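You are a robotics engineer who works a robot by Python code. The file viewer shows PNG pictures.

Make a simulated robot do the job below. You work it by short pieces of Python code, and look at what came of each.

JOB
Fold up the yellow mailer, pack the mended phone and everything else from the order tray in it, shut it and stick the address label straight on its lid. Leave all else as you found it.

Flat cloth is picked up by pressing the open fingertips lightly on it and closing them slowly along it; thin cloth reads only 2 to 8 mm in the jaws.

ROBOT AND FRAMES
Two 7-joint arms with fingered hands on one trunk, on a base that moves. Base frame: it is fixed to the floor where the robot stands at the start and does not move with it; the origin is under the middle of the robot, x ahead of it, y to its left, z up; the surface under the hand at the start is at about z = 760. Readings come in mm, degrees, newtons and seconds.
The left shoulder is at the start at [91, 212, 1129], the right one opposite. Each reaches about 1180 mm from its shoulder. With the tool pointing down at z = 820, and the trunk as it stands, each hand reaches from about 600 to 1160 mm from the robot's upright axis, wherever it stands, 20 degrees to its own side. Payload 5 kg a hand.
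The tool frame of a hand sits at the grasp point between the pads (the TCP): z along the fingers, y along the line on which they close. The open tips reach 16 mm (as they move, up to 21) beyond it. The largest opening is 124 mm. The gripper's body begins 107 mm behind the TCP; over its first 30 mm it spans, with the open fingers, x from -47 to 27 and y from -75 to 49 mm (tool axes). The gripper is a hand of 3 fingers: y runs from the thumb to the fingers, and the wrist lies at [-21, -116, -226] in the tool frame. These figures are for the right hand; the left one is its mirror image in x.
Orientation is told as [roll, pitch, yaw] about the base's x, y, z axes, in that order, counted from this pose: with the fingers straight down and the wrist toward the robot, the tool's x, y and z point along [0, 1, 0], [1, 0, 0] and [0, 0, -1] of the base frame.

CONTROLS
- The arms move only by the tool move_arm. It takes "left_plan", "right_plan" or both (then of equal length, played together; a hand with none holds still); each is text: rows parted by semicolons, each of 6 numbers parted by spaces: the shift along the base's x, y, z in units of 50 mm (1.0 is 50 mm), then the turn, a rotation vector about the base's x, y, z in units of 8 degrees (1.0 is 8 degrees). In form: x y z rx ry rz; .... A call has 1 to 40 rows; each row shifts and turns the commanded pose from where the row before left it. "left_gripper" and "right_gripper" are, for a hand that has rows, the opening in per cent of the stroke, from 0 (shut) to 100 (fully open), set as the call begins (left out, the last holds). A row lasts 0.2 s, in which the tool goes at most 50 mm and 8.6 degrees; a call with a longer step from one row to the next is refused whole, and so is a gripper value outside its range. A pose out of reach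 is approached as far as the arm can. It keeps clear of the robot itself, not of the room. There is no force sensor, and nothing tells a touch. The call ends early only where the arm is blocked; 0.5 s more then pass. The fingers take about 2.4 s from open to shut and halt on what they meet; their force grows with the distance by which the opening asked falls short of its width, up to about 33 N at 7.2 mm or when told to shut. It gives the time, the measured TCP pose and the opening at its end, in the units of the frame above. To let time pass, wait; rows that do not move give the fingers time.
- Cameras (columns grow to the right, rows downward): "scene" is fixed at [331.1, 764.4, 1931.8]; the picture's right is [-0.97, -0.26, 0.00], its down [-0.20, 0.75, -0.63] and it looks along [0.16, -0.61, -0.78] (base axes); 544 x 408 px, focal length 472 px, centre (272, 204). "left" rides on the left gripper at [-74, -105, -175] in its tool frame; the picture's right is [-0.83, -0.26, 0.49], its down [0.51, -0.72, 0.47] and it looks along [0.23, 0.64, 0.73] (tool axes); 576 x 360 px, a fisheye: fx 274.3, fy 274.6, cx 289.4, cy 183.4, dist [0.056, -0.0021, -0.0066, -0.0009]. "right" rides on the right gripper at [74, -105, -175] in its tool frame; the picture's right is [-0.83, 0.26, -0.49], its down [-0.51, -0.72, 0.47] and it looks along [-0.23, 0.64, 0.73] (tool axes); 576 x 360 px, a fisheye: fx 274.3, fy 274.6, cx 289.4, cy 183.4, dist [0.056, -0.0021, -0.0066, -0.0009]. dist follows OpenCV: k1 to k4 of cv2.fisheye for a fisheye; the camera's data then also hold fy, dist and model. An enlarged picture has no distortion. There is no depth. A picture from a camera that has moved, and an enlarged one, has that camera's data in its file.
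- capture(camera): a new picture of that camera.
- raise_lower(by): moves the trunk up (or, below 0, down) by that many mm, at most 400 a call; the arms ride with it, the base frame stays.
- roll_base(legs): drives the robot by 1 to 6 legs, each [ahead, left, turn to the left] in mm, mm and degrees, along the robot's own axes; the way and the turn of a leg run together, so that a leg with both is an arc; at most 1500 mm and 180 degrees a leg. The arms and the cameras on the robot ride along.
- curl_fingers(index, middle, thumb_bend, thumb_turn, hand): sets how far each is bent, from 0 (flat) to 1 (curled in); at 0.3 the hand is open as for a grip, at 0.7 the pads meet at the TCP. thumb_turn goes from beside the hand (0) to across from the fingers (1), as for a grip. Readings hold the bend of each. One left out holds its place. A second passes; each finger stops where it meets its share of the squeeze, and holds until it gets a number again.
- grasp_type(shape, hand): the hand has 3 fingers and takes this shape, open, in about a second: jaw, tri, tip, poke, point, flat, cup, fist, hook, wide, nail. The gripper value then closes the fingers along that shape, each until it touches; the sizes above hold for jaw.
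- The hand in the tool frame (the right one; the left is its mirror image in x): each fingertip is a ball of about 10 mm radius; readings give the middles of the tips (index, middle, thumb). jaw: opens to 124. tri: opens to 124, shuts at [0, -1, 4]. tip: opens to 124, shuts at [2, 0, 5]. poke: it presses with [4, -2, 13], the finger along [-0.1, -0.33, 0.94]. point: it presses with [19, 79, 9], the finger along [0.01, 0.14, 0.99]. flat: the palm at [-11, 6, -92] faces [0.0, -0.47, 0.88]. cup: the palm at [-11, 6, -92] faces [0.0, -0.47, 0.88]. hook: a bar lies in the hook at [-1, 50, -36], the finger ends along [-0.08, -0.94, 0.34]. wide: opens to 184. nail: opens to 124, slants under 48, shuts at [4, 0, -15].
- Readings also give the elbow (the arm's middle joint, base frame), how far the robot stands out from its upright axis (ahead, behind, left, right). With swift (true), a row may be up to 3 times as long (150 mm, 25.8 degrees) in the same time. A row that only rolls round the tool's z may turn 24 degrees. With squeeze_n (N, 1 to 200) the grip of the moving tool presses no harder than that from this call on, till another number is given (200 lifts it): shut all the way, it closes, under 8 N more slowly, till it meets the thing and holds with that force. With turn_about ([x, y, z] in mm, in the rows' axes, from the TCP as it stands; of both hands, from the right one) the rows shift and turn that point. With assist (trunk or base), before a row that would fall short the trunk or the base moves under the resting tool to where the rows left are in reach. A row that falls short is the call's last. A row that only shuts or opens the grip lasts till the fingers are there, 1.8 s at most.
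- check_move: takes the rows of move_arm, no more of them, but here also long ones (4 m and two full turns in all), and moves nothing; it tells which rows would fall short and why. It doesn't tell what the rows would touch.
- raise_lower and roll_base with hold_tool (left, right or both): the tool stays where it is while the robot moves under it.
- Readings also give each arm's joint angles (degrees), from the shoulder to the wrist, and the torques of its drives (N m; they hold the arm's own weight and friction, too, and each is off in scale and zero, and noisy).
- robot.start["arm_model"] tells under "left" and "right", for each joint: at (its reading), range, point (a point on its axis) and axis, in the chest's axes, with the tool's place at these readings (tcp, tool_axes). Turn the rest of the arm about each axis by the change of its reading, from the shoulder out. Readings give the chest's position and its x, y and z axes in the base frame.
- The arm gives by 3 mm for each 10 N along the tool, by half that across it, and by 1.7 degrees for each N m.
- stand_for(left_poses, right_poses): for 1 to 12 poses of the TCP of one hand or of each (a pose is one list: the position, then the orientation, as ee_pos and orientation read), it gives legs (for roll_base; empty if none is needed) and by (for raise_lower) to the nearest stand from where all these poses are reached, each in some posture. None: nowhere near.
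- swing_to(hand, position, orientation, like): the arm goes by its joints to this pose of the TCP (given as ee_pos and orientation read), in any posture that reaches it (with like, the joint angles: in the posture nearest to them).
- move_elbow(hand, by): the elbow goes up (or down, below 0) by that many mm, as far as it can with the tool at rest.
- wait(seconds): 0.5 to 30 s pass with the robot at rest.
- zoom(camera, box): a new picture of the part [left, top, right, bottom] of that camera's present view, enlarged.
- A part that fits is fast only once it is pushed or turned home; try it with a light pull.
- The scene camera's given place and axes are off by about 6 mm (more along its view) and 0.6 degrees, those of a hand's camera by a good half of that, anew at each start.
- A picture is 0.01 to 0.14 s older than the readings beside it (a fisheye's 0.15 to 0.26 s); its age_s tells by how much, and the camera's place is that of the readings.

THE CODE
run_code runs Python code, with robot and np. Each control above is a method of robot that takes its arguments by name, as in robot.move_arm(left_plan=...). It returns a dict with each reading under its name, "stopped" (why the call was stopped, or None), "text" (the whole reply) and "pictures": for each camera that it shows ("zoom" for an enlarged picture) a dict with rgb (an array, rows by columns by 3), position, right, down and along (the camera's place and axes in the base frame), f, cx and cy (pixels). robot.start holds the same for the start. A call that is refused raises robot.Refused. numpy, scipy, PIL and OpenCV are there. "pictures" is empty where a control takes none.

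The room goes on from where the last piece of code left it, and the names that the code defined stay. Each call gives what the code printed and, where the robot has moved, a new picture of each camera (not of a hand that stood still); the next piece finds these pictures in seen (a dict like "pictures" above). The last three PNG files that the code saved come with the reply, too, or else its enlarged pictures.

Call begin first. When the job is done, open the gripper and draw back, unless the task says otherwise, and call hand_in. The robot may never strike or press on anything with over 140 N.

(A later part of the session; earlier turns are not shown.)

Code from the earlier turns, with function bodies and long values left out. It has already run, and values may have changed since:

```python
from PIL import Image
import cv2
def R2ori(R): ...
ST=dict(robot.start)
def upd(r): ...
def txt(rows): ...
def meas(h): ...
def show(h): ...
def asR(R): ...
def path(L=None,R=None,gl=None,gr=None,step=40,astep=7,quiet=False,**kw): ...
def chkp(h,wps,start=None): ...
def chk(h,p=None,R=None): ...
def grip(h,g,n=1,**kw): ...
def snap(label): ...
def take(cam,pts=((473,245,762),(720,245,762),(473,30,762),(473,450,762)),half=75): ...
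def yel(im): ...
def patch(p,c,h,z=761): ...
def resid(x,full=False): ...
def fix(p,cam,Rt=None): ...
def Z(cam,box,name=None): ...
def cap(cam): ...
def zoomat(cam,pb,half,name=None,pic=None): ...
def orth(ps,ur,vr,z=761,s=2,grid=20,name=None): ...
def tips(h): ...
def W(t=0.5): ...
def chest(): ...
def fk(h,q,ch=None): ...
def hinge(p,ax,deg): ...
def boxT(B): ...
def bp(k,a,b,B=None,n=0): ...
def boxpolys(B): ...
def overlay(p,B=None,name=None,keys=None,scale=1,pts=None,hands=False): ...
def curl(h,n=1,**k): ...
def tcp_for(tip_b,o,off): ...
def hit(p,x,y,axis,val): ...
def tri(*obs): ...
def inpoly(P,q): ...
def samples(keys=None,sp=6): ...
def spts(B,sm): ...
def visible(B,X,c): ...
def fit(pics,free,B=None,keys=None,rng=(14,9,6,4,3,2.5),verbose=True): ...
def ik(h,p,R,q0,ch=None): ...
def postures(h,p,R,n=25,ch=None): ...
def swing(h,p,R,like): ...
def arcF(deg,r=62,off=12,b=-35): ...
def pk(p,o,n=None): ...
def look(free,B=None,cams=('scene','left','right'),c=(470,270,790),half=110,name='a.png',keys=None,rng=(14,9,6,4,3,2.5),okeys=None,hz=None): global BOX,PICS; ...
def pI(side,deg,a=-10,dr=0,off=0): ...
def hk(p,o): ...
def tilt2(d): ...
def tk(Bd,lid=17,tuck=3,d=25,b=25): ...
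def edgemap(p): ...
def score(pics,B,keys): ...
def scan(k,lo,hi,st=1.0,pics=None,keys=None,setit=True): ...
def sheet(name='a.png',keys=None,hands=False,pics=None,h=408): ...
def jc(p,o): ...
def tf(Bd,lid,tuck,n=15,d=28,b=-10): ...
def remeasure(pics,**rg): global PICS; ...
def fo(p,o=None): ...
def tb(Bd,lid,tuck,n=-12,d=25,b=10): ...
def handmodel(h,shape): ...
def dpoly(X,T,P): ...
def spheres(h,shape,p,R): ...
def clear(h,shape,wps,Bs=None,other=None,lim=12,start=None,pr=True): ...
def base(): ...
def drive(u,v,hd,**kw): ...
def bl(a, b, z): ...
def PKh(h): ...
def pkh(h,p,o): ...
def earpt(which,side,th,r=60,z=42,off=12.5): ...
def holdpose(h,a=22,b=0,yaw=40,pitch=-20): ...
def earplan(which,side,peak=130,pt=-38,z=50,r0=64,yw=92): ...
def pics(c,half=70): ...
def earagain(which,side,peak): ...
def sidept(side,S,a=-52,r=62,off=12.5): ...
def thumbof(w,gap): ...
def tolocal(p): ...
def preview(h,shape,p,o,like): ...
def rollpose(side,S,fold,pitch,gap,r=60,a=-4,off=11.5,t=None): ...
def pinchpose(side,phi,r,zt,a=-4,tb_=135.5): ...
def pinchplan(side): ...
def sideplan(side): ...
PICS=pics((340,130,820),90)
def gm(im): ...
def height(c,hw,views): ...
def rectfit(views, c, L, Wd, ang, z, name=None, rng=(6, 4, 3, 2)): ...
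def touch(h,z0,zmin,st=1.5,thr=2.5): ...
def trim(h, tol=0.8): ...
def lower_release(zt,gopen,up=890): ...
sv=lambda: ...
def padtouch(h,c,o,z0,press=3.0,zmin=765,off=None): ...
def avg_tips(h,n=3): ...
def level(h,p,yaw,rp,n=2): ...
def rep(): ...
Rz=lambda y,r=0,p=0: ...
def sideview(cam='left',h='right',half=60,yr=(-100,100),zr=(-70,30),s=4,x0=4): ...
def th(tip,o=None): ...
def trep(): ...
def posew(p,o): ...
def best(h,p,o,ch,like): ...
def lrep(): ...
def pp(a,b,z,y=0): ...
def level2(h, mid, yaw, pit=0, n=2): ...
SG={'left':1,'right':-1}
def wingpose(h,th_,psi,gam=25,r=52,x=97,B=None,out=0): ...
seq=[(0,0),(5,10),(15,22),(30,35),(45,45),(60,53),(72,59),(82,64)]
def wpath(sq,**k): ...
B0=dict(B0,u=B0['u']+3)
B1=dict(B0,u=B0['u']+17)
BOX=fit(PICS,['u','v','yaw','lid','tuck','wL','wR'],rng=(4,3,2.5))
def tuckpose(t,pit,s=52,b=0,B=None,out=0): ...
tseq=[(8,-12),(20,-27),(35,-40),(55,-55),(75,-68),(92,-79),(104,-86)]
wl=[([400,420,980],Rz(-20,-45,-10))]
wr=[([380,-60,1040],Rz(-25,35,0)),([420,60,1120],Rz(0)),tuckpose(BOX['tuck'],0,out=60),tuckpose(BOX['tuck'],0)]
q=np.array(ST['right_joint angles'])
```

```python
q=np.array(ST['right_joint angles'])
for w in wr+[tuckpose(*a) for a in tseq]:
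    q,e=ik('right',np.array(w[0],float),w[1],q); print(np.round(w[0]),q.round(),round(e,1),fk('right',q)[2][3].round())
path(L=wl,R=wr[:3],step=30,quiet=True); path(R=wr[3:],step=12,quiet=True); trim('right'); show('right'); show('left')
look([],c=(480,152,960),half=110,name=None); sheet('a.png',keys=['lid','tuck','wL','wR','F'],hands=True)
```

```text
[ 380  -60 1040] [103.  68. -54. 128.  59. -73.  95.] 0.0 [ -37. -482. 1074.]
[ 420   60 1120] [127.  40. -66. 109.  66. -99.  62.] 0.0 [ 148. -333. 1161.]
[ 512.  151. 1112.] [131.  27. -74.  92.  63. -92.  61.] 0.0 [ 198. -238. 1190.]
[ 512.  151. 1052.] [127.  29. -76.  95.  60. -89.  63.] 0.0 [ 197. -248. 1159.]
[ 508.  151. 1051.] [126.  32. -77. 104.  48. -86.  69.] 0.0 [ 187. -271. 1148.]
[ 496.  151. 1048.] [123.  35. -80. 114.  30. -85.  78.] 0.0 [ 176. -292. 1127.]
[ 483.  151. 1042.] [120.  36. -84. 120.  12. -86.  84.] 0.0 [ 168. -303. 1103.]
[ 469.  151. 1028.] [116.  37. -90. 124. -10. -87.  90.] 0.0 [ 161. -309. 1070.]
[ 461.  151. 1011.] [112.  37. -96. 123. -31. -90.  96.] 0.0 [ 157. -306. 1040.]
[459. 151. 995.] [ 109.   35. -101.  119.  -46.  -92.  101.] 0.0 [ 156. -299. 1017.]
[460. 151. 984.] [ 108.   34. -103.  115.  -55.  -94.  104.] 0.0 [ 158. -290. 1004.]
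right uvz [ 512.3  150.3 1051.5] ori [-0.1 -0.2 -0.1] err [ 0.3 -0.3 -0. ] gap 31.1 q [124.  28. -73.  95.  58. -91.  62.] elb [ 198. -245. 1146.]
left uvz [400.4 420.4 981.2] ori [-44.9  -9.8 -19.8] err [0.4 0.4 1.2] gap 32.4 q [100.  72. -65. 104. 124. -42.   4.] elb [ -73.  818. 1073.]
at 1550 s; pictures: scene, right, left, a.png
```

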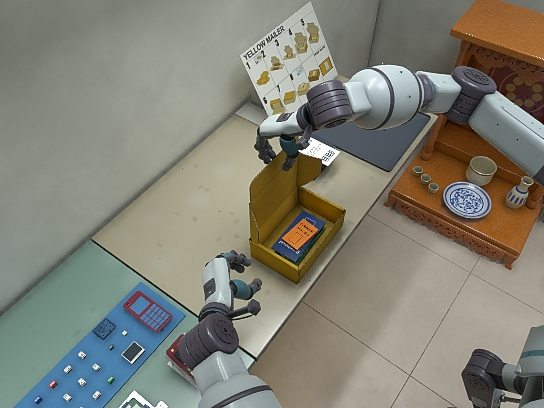

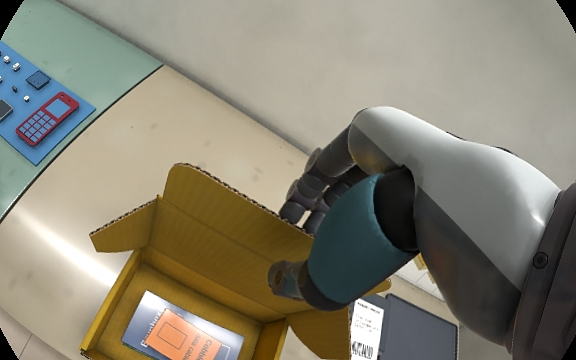

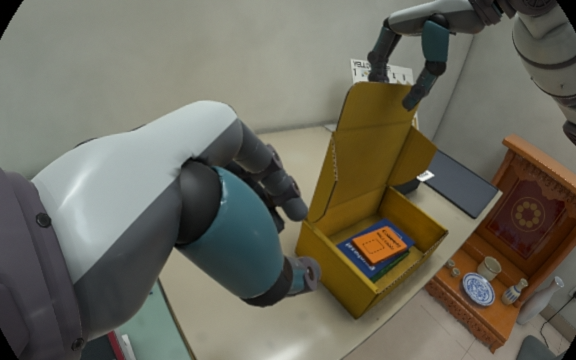

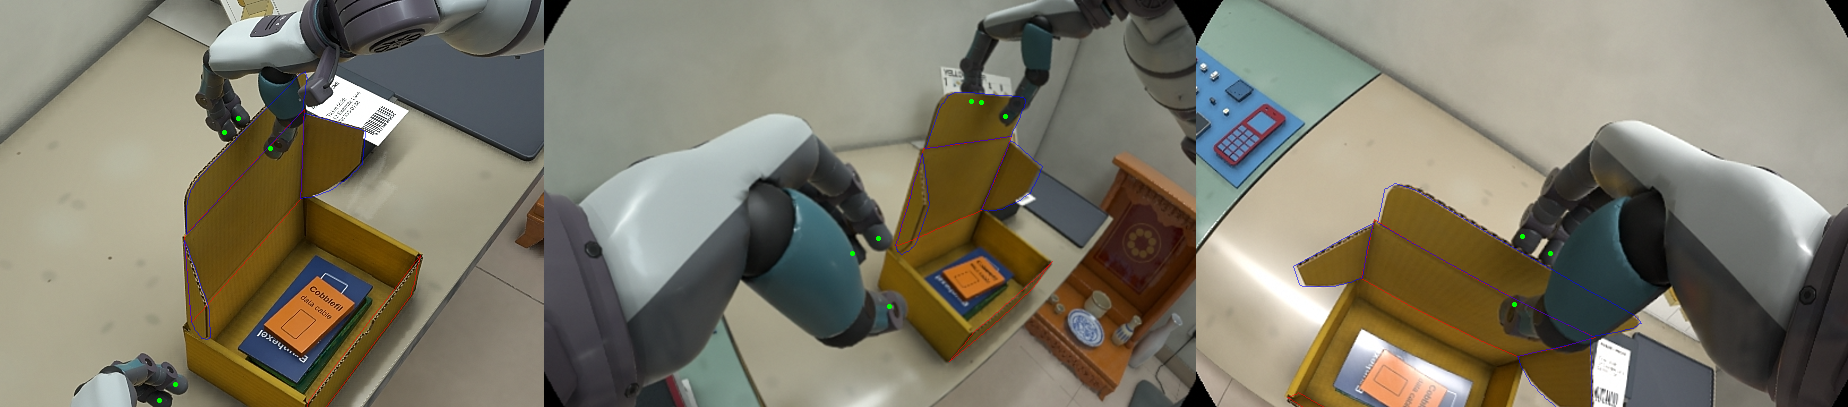

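```python
B0=dict(BOX)
grip('right',0,2,squeeze_n=15); W(1); print(ST['right_finger_gap'])
path(R=[tuckpose(*a,B=B0) for a in tseq[:4]],step=5,astep=4); W()
look(['u','v','yaw','lid','tuck'],B=dict(B0,tuck=52),c=(480,152,940),half=110,name=None,rng=(12,8,6,4,3)); sheet('a.png',keys=['lid','tuck','wL','wR','F'],hands=True)
```

```text
0.0
right uvz [ 463.   151.1 1037.8] ori [  0.2 -55.7  -0.1] err [-6.3  0.3  9.6] gap 0.0 q [114.  37. -88. 124. -12. -87.  89.] elb [ 157. -308. 1065.]
fit {'u': 430.1, 'v': 153.1, 'yaw': -0.4, 'lid': 9.6, 'tuck': 33.1} n 1854 med 0.87
at 1557 s; pictures: scene, right, a.png
```

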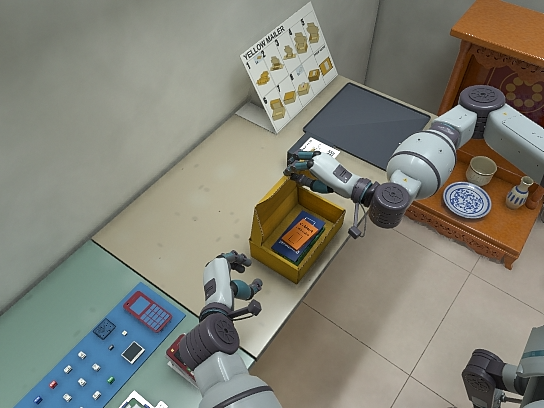

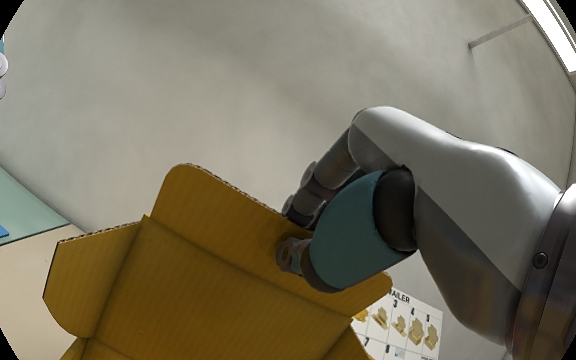

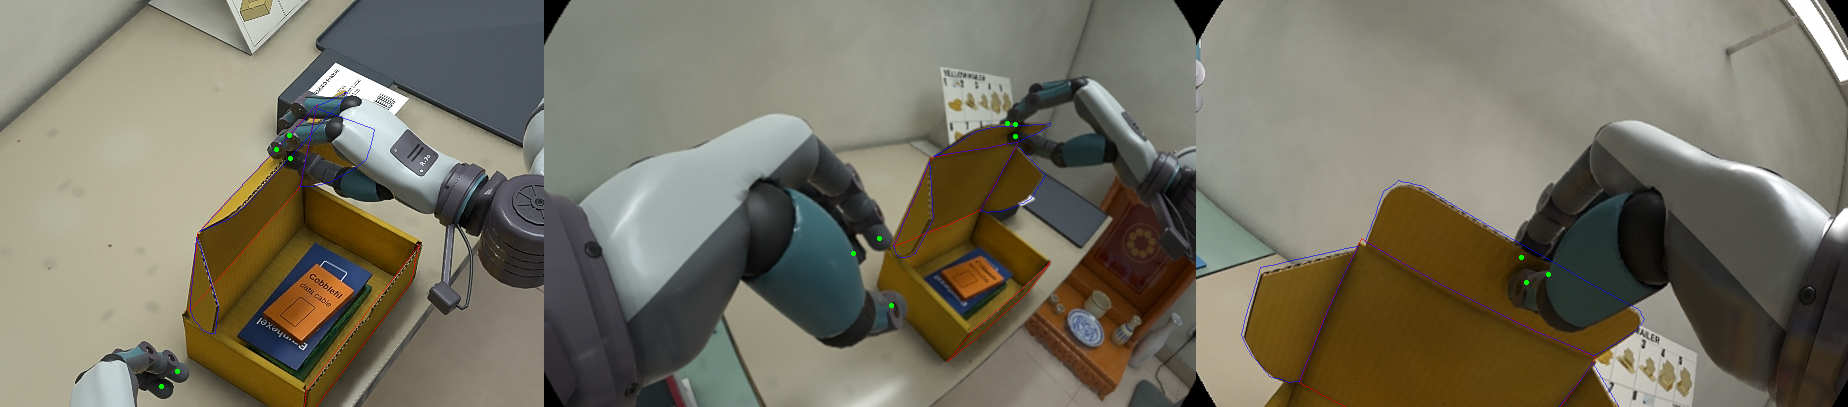

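```python
path(R=[tuckpose(*a,B=B0) for a in tseq[4:6]],step=5,astep=4); W()
look(['u','v','yaw','lid','tuck'],B=dict(BOX,tuck=78,lid=5),c=(480,152,940),half=110,name=None,rng=(12,8,6,4,3)); sheet('a.png',keys=['lid','tuck','wL','wR','F'],hands=True)
```

```text
right uvz [455.  150.7 997.9] ori [ -0.3 -79.6   0.1] err [-3.6 -0.2  2.9] gap 0.0 q [107.  36. -98. 119. -48. -91. 100.] elb [ 150. -301. 1010.]
fit {'u': 430.0, 'v': 152.5, 'yaw': -0.5, 'lid': 4.0, 'tuck': 87.0} n 1697 med 0.99
at 1560 s; pictures: scene, right, a.png
```

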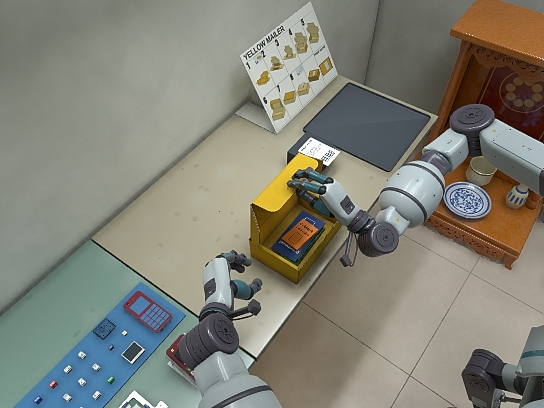

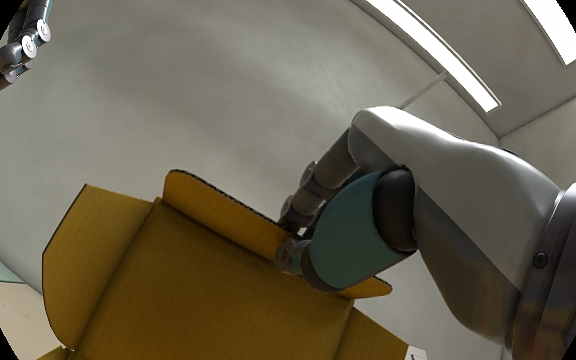

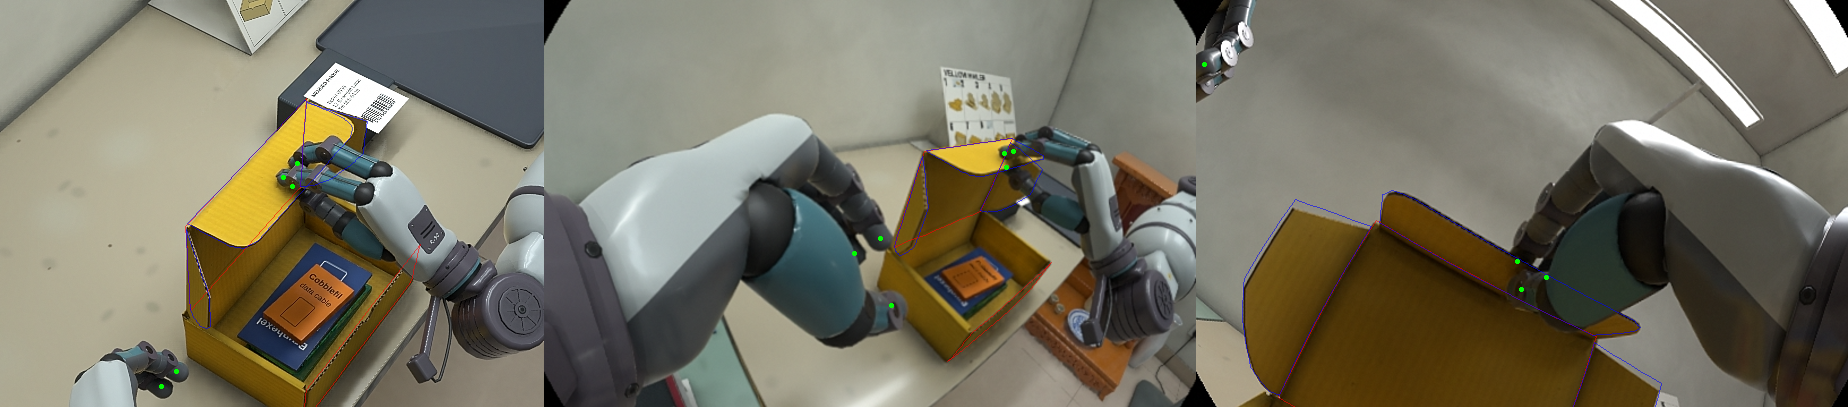

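```python
path(R=[tuckpose(*tseq[6],B=B0)],step=5,astep=4); W()
look(['u','v','yaw','lid','tuck'],B=dict(BOX,tuck=100),c=(480,152,940),half=110,name=None,rng=(8,6,4,3))
path(R=[tuckpose(88,-80,B=B0),tuckpose(70,-70,B=B0)],step=5,astep=4,quiet=True); W()
grip('right',25,3); W()
path(R=[tuckpose(70,-70,B=B0,out=70)],step=12,quiet=True); 
path(R=[([350,-60,1030],Rz(15,20,-30))],step=30,quiet=True); W()
look(['u','v','yaw','lid','tuck','wL','wR'],B=dict(BOX,tuck=68),c=(480,152,920),half=110,name=None,rng=(12,8,6,4,3)); sheet('a.png',keys=['lid','tuck','wL','wR','F'],hands=True)
```

```text
right uvz [456.5 150.9 988.4] ori [  1.6 -86.4  -1.8] err [-3.4  0.1  4.8] gap 0.0 q [ 105.   35. -101.  115.  -57.  -92.  104.] elb [ 154. -292.  993.]
fit {'u': 429.9, 'v': 152.4, 'yaw': -0.5, 'lid': 3.0, 'tuck': 99.1} n 1630 med 0.92
fit {'u': 429.8, 'v': 151.9, 'yaw': -0.2, 'lid': 3.1, 'tuck': 66.6, 'wL': 54.8, 'wR': 55.1} n 2674 med 1.08
at 1571 s; pictures: scene, right, a.png
```

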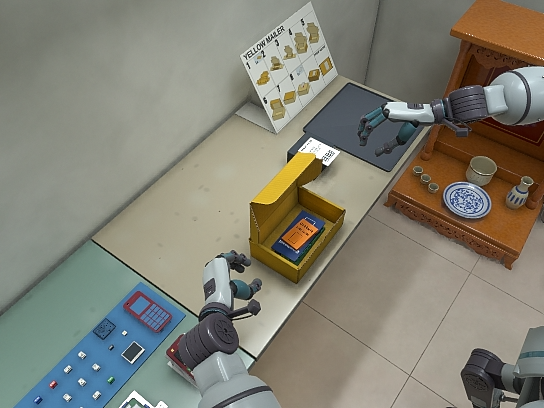

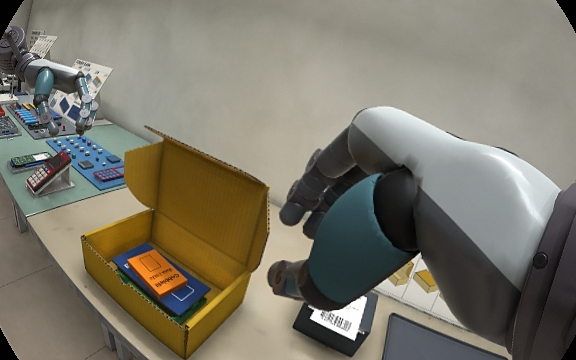

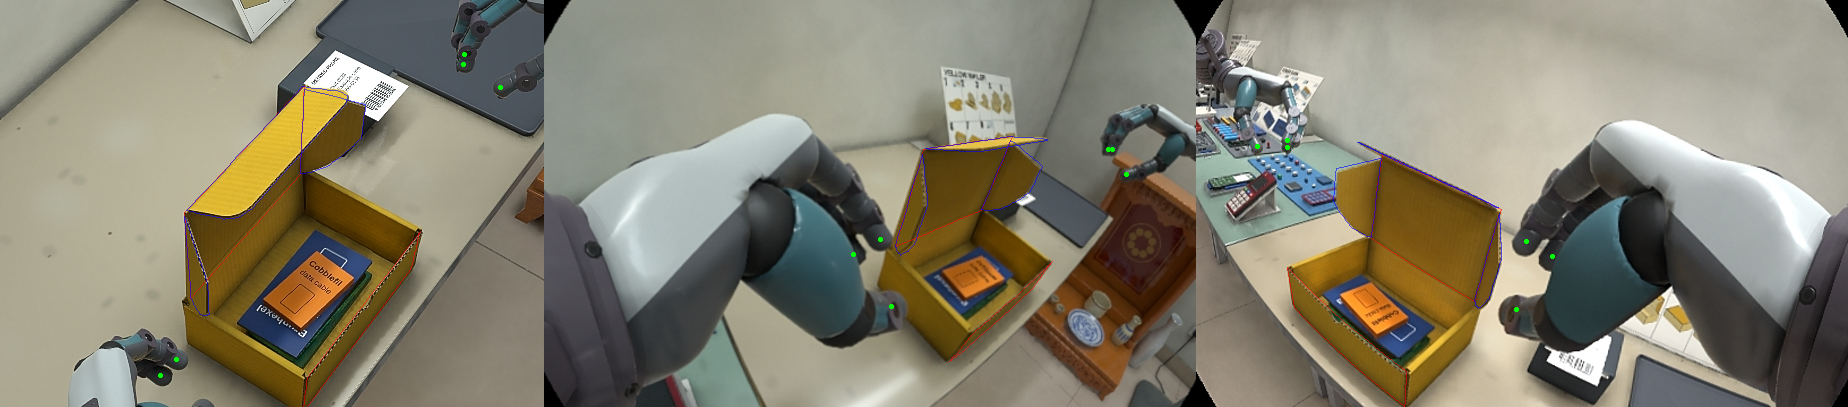

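```python
IDX={'left':np.array([-8,10,5.]),'right':np.array([8,10,5.])}
def padpose(h,th_,lid=None,gap=0,B=None,x=116,d=40,pit=-15,yawth=None):
    B=dict(B or BOX); s=SG[h]; k='wL' if s>0 else 'wR'; B[k]=th_
    if lid is not None: B['lid']=lid
    p=bp(k,158+x,s*(111.5+d),B,n=-(11.5+gap))
    R=Rz(B['yaw']-s*(90-(th_ if yawth is None else yawth))*np.cos(np.radians(B['lid'])),-s*15,pit)
    return (p-R@IDX[h],R)
B0=dict(BOX)
print(bp('wL',274,151.5,B0),bp('wL',274,151.5,B0,n=-11.5))
for h in SG:
    k='wL' if h=='left' else 'wR'
    w1=[padpose(h,55,gap=60),padpose(h,55,gap=6)]
    sq=[(70,3),(80,3),(91,3),(91,15),(91,30),(91,45),(91,60)]
    w2=[padpose(h,a,b) for a,b in sq]
    print(chkp(h,w1+w2)); clear(h,1,w1,lim=20)
    clear(h,1,w2,Bs=[dict(B0,wL=a,wR=a,lid=b) for a,b in sq],start=padpose(h,70,3),lim=20)
path(L=[padpose('left',55,gap=60),padpose('left',55,gap=6)],R=[padpose('right',55,gap=60),padpose('right',55,gap=6)],gl=0,gr=0,squeeze_n=10,step=20,quiet=True)
trim('left'); trim('right'); show('left'); show('right'); print(ST['left_fingertips'],ST['right_fingertips'])
look([],c=(480,152,920),half=110,name=None); sheet('a.png',keys=['lid','tuck','wL','wR','F'],hands=True)
```

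```text
[481.5 286.3 956.9] [488.2 295.7 956.9]
every row is in reach
clear left {'wL': (5.7, 'itip', 1)}
clear left {'wL': (-0.2, 'itip', 2), 'tuck': (11.4, 'i1', 4), 'lid': (7.6, 'i1', 6), 'eFL': (18.7, 'ttip', 6), 'SL': (15.2, 'ttip', 6), 'tL': (15.2, 'ttip', 6), 'IL': (17.4, 'ttip', 6)}
every row is in reach
clear right {'wR': (5.9, 'itip', 1)}
clear right {'wR': (-0.2, 'itip', 2), 'tuck': (11.4, 'i1', 4), 'lid': (7.6, 'i1', 6), 'eFR': (18.7, 'ttip', 6), 'SR': (15.2, 'ttip', 6), 'tR': (15.2, 'ttip', 6), 'IR': (17.4, 'ttip', 6)}
left uvz [488.  314.1 957.1] ori [-15.2 -15.  -34.9] err [-0.3  0.2  0.2] gap 0.1 q [111.  55. -73. 100.  92. -45.   8.] elb [  57.  747. 1072.]
right uvz [486.3  -8.6 959.4] ori [ 15.  -15.2  34.5] err [-0.9  1.8  2.5] gap 0.1 q [131.  58. -99. 101. 104. -33.   5.] elb [  43. -438. 1155.]
[[-8.3, 4.5, 4.9], [16.1, 2.8, 2.7], [0.2, -8.2, 2.9]] [[9.1, 6.0, 5.2], [-14.8, 5.1, 2.7], [0.7, -6.4, 3.7]]
at 1577 s; pictures: scene, right, left, a.png
```

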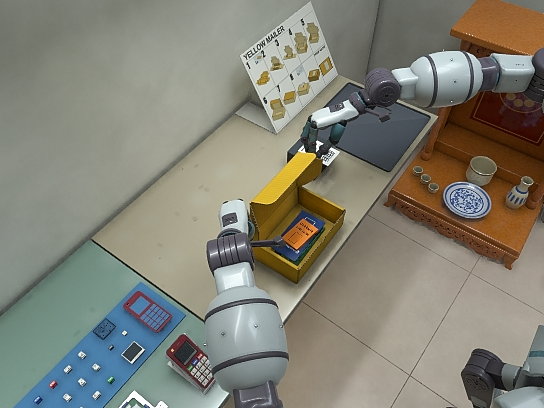

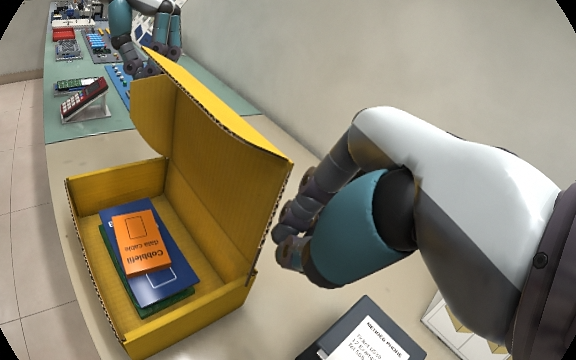

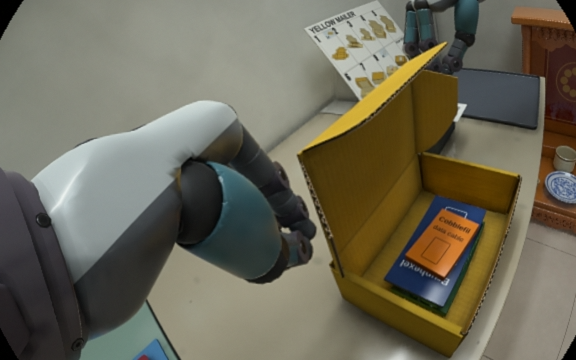

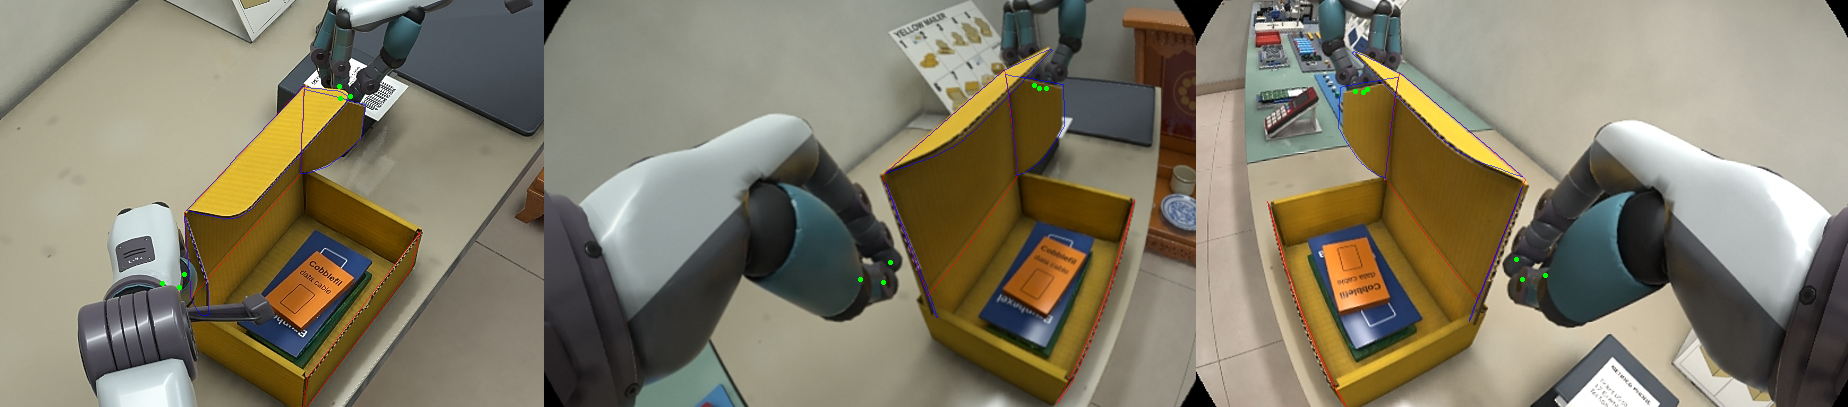

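```python
IDX={'left':np.array([-8.3,4.8,5.]),'right':np.array([8.8,5.8,5.])}
def both(sq,gL=0,gR=0,**k): path(L=[padpose('left',a,b,gap=gL,B=B0)+(n,) for a,b,n in sq],R=[padpose('right',a,b,gap=gR,B=B0)+(n,) for a,b,n in sq],step=8,astep=5,**k)
both([(58,3.1,3),(70,3.1,3),(80,3.1,3),(91,3.1,3)],gL=-1,gR=-1); W()
look(['u','v','yaw','lid','tuck','wL','wR'],B=dict(B0,wL=87,wR=87),c=(480,152,920),half=110,name=None,rng=(8,6,4,3)); sheet('a.png',keys=['lid','tuck','wL','wR','F'],hands=True)
print(tolocal(tips('left')[0]),tolocal(tips('right')[0]))
```

```text
left uvz [470.1 282.7 957.6] ori [-14.9 -15.1   0.9] err [ 1.5  0.4 -0.7] gap 0.1 q [112.  53. -75. 117.  43. -64.  74.] elb [  70.  734. 1074.]
right uvz [467.7  21.7 958.1] ori [ 15.1 -14.9  -1.2] err [0.9 0.9 0.2] gap 0.1 q [ 132.   56. -100.  118.   45.  -54.   84.] elb [  56. -423. 1169.]
fit {'u': 429.9, 'v': 152.2, 'yaw': -0.7, 'lid': 3.8, 'tuck': 66.3, 'wL': 91.5, 'wR': 94.8} n 1975 med 0.67
[ 43.8 121.8 196.1] [  46.  -120.1  197.1]
at 1580 s; pictures: scene, right, left, a.png
```

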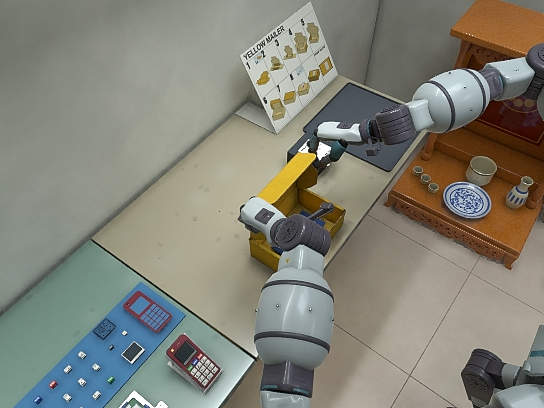

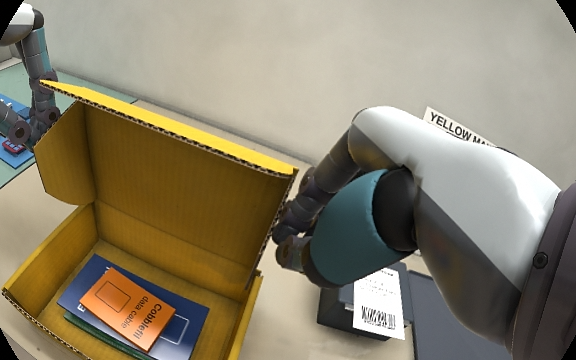

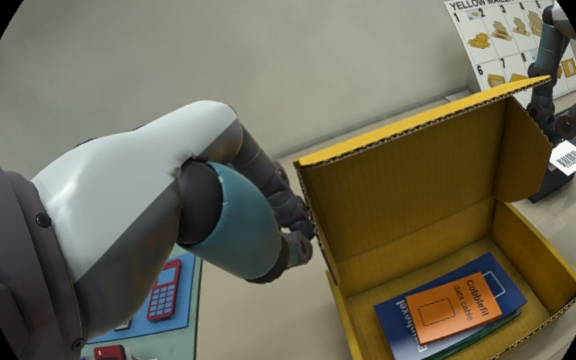

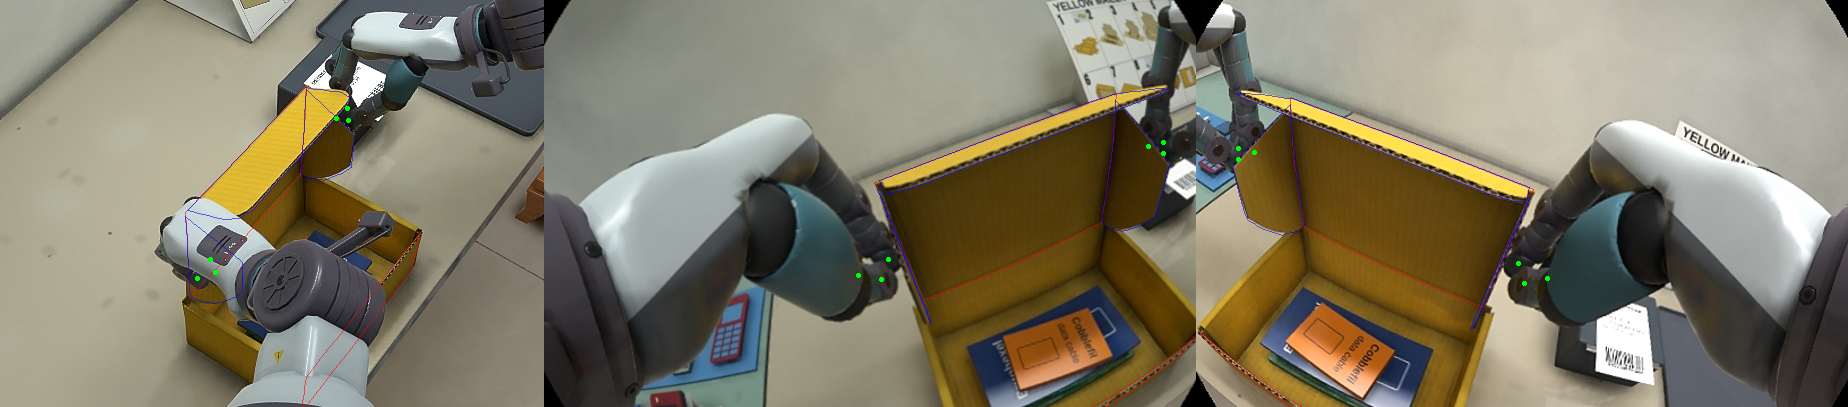

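```python
both([(91,12,3),(91,22,3),(91,32,3)],gL=-1.5,gR=-0.5); W()
look(['u','v','yaw','lid','tuck','wL','wR'],B=dict(BOX,lid=30),c=(450,152,900),half=110,name=None,rng=(10,6,4,3)); sheet('a.png',keys=['lid','tuck','wL','wR','F'],hands=True)
```

```text
left uvz [418.2 283.3 926.3] ori [-14.8 -15.    0.8] err [0.9 1.3 1.4] gap 0.1 q [107.  56. -75. 125.  38. -66.  79.] elb [  48.  752. 1057.]
right uvz [415.   21.3 924.3] ori [ 15.1 -14.9  -1.2] err [-0.5  0.8 -0.2] gap 0.1 q [ 129.   59. -100.  125.   38.  -57.   90.] elb [  37. -443. 1150.]
fit {'u': 430.2, 'v': 151.4, 'yaw': -0.3, 'lid': 31.8, 'tuck': 60.0, 'wL': 87.0, 'wR': 91.8} n 1577 med 1.08
at 1583 s; pictures: scene, right, left, a.png
```

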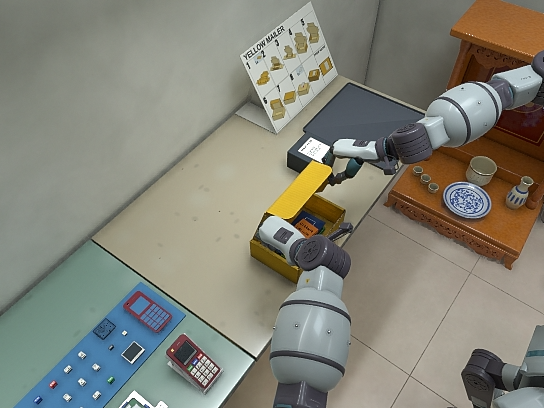

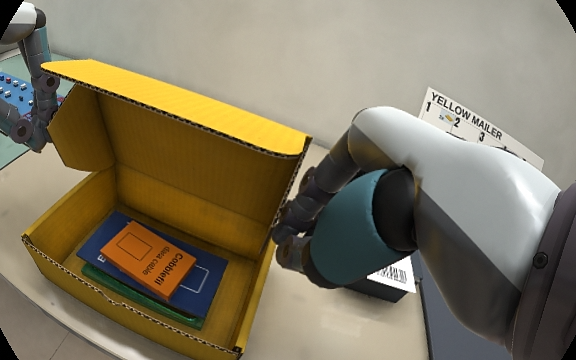

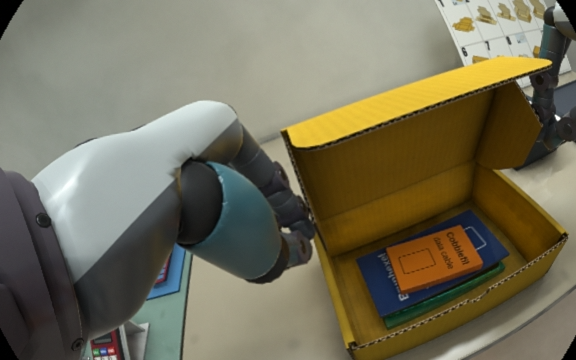

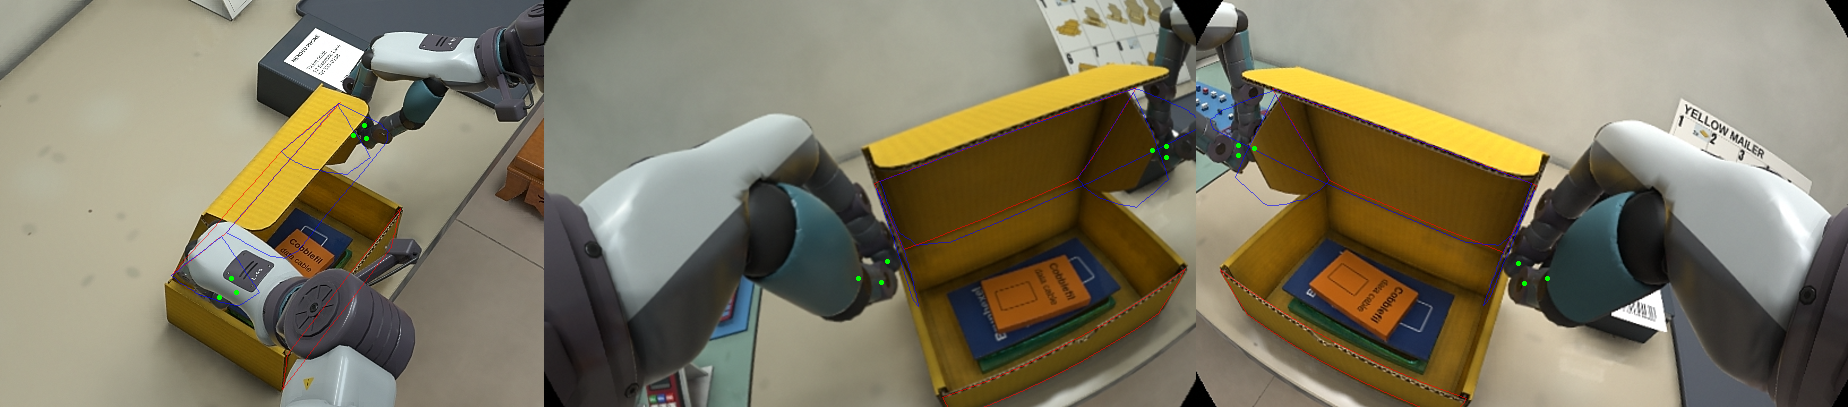

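```python
BOX.update(tuck=66.5,wL=90,wR=90); scan('lid',3,35,keys=['lid','tuck','wL','wR']); BOX=fit(PICS,['u','v','yaw','lid','tuck','wL','wR'],rng=(5,4,3,2.5))
for h,k in (('left','wL'),('right','wR')):
    T=np.linalg.inv(boxT(BOX)[k]); print(h,[ (T@np.r_[t,1])[:3].round(1)-np.array([158,SG[h]*111.5,0]) for t in tips(h)])
sheet('a.png',keys=['lid','tuck','wL','wR','F'],hands=True)
zl=Z('left',[260,170,400,310]); zr=Z('right',[180,170,320,310]); Image.fromarray(np.hstack([zl['rgb'],zr['rgb']])).save('o.png')
```

```text
lid [(20.0, 19.3), (31.0, 9.9), (13.0, 8.9)]
fit {'u': 429.7, 'v': 150.6, 'yaw': -0.3, 'lid': 20.5, 'tuck': 62.2, 'wL': 89.1, 'wR': 93.2} n 2052 med 0.87
left [array([107.1,  61.9, -11.1]), array([103.1,  64.5, -35.2]), array([107.3,  74.9, -19.4])]
right [array([105.5, -61.8, -11.3]), array([101.9, -61.9, -35.1]), array([105.3, -73.9, -20.3])]
at 1583 s; pictures: a.png, o.png
```

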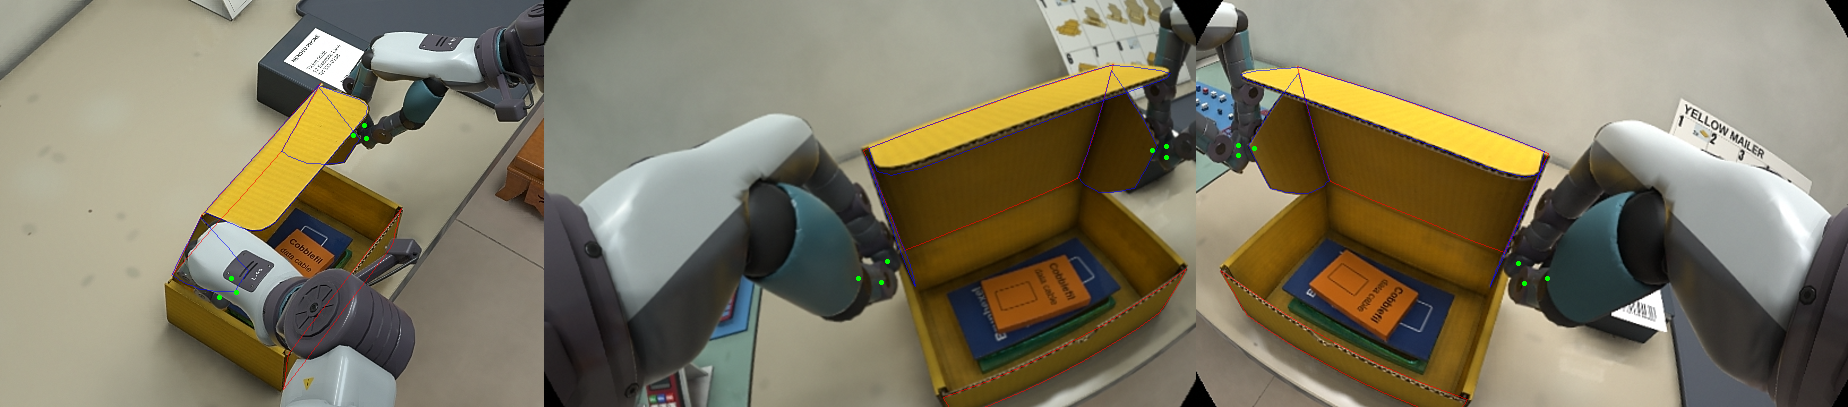

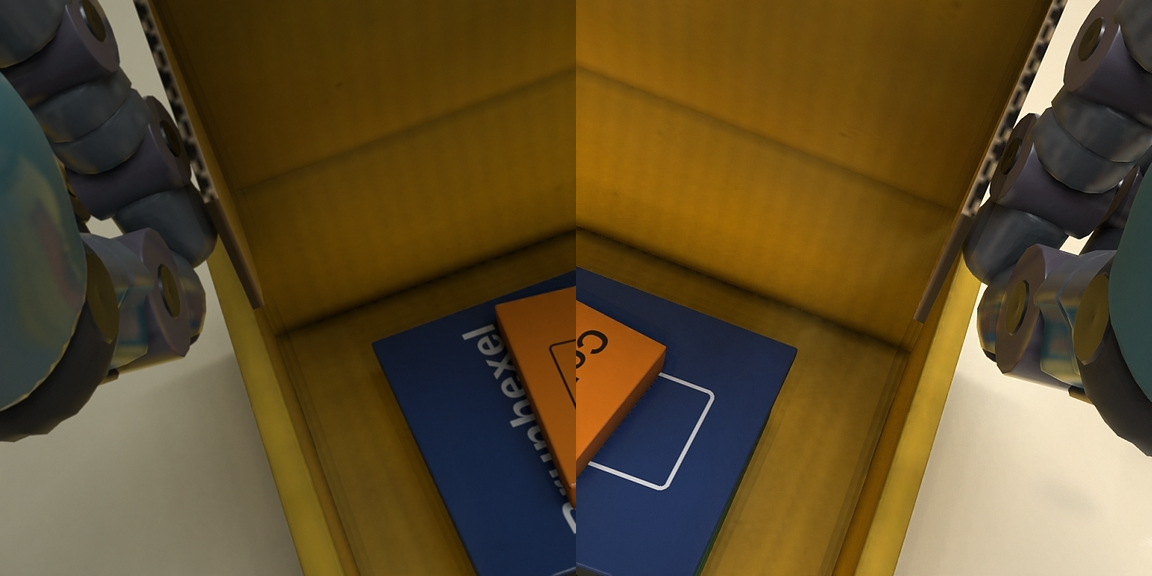

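```python
a1=zoomat('right',bl(65,113,85),40); a2=zoomat('left',bl(65,-113,85),40); a3=zoomat('scene',bl(60,-113,85),25)
a4=zoomat('left',bl(60,113,85),40); a5=zoomat('right',bl(60,-113,85),40); a6=zoomat('scene',bl(65,118,85),25)
r_=lambda p:cv2.resize(p['rgb'],(576,576))
Image.fromarray(np.vstack([np.hstack([r_(a1),r_(a2),r_(a3)]),np.hstack([r_(a4),r_(a5),r_(a6)])])).save('o.png')
```

```text
at 1583 s; pictures: o.png
```

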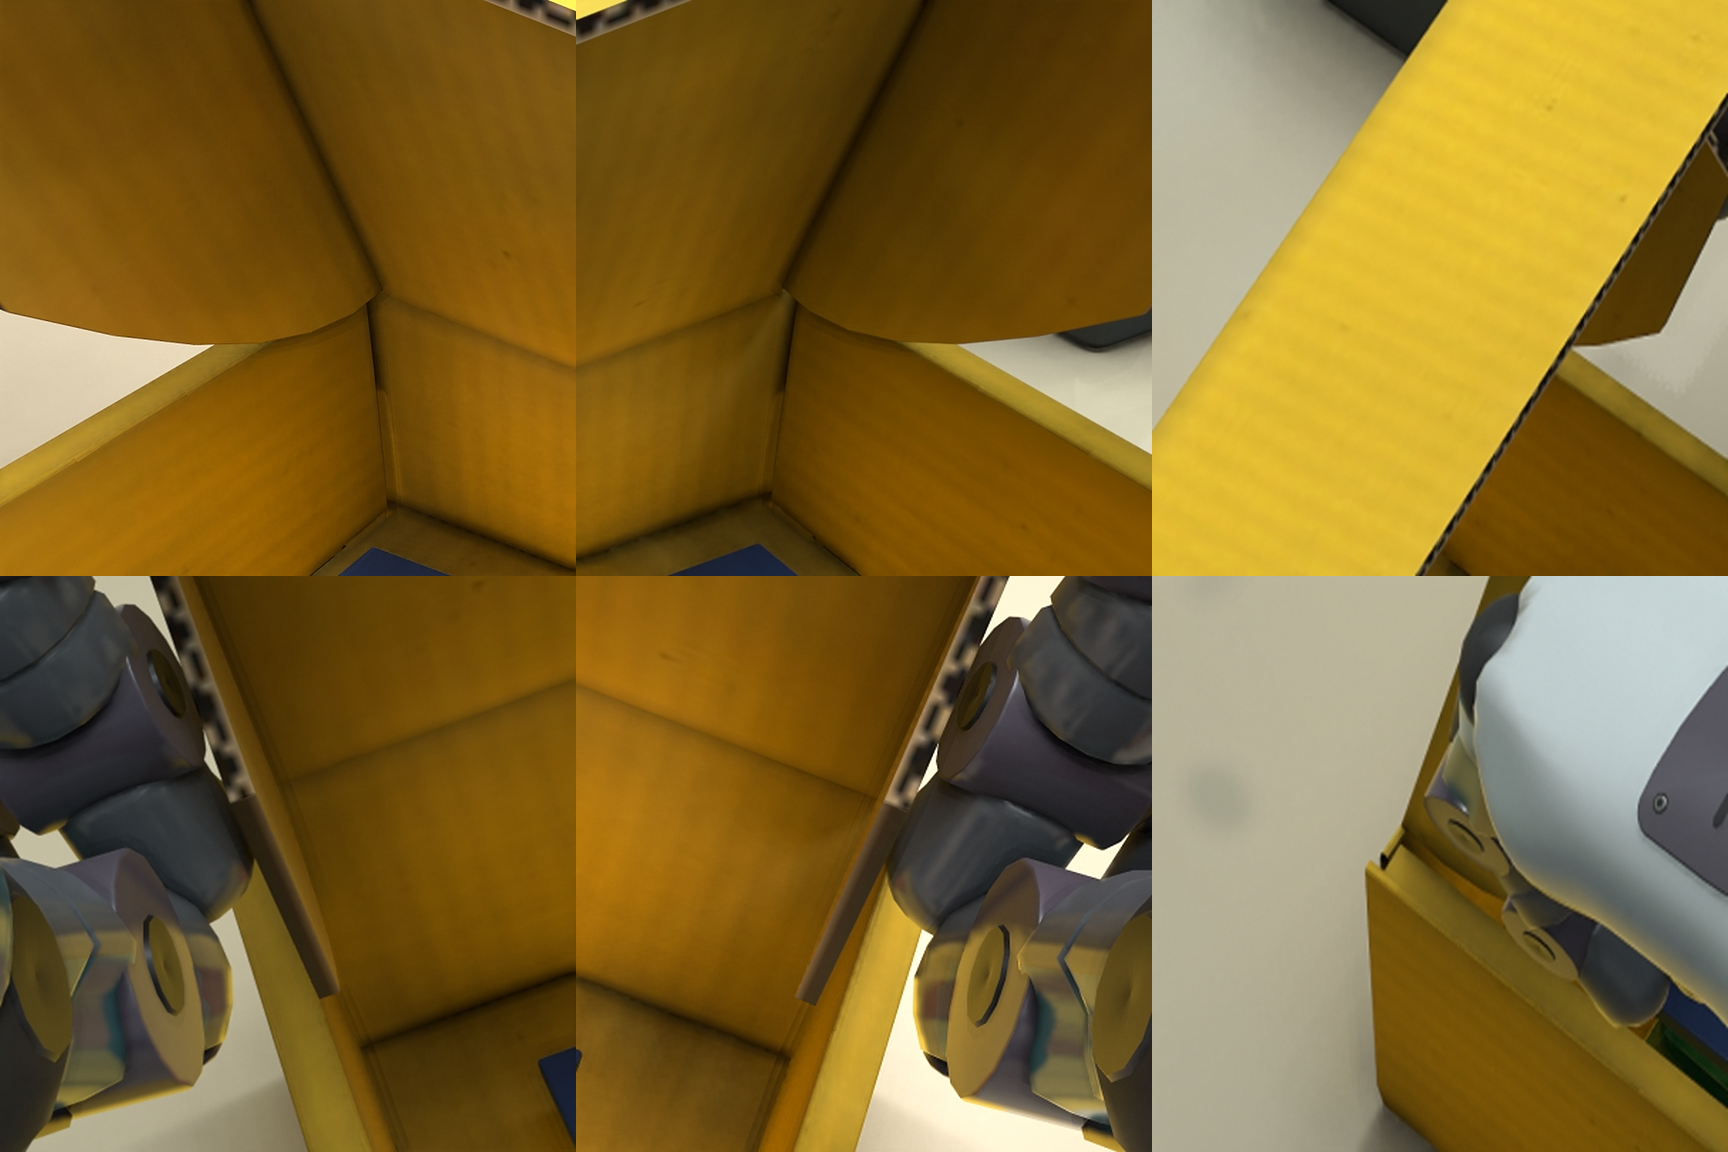

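```python
both([(91,26,2),(91,18,3)],gL=-1.5,gR=-0.5,quiet=True)
both([(80,14,3),(62,10,4)],gL=2,gR=2,quiet=True)
path(L=[padpose('left',58,8,gap=45,B=B0)],R=[padpose('right',58,8,gap=45,B=B0)],step=10,quiet=True)
upd(robot.move_arm(left_plan=txt([np.zeros(6)]*3),right_plan=txt([np.zeros(6)]*3),left_gripper=30,right_gripper=30)); W()
BOX.update(lid=8,tuck=65,wL=58,wR=60); look([],c=(480,152,920),half=110,name=None); scan('lid',0,22,keys=['lid','tuck']); scan('wL',45,80); scan('wR',45,80); BOX=fit(PICS,['u','v','yaw','lid','tuck','wL','wR'],rng=(5,4,3,2.5))
sheet('a.png',keys=['lid','tuck','wL','wR','F'],hands=True)
FT={h:np.array(ST[h+'_fingertips']) for h in SG}; print(FT)
from scipy.optimize import brentq
def corner(h,th_,lid,B,up=0,back=0,gap=0,x=114,roll=15):
    B=dict(B,lid=lid); s=SG[h]; k='wL' if s>0 else 'wR'; B[k]=th_
    p=bp('lid',158+x+up,s*96.5,B,n=-(11.5+back)); Rl=Rz(B['yaw'],0,-(lid+B['B']-90)); Ti=np.linalg.inv(boxT(B)[k])
    def pose_(ps): R=Rl@Rz(-s*ps,-s*roll,0); return (p-R@FT[h][0],R)
    def f(ps): P,R=pose_(ps); return -(Ti@np.r_[P+R@FT[h][2],1])[2]-11.5-gap
    return pose_(brentq(f,0,100))
B0=dict(BOX); l0=B0['lid']
for h in SG:
    w1=[corner(h,56,l0,B0,up=110,back=5,gap=7),corner(h,56,l0,B0,back=5,gap=7)]
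    sq=[(62,l0),(75,l0),(91,l0),(91,20),(91,35),(91,48),(91,60)]
    w2=[corner(h,a,b,B0) for a,b in sq]
    print(R2ori(w1[1][1]),R2ori(w2[2][1]),R2ori(w2[-1][1]),chkp(h,w1+w2)); clear(h,30,w1,lim=20)
    clear(h,30,w2,Bs=[dict(B0,wL=a,wR=a,lid=b) for a,b in sq],start=w2[0],lim=20)
```

```text
lid [(8.0, 19.6), (22.0, 5.9), (1.0, 5.6)]
wL [(65.0, 21.9), (68.0, 21.9), (45.0, 14.2)]
wR [(72.0, 18.2), (45.0, 10.7)]
fit {'u': 429.1, 'v': 150.5, 'yaw': -0.6, 'lid': 8.7, 'tuck': 62.0, 'wL': 67.8, 'wR': 70.8} n 2448 med 0.99
{'left': array([[ -9.2,  28. ,   4.4],
       [ 15.8,  29.2,   5.3],
       [  0.3, -30.6,   4.2]]), 'right': array([[  8.8,  28.6,   4.7],
       [-14.7,  28.8,   4.9],
       [ -0.4, -29.4,   3.8]])}
Traceback (most recent call last):
  File "code203", line 19, in <module>
    w2=[corner(h,a,b,B0) for a,b in sq]
        ~~~~~~^^^^^^^^^^
  File "code203", line 14, in corner
    return pose_(brentq(f,0,100))
                 ~~~~~~^^^^^^^^^
ValueError: f(a) and f(b) must have different signs
at 1591 s; pictures: scene, right, left, a.png
```

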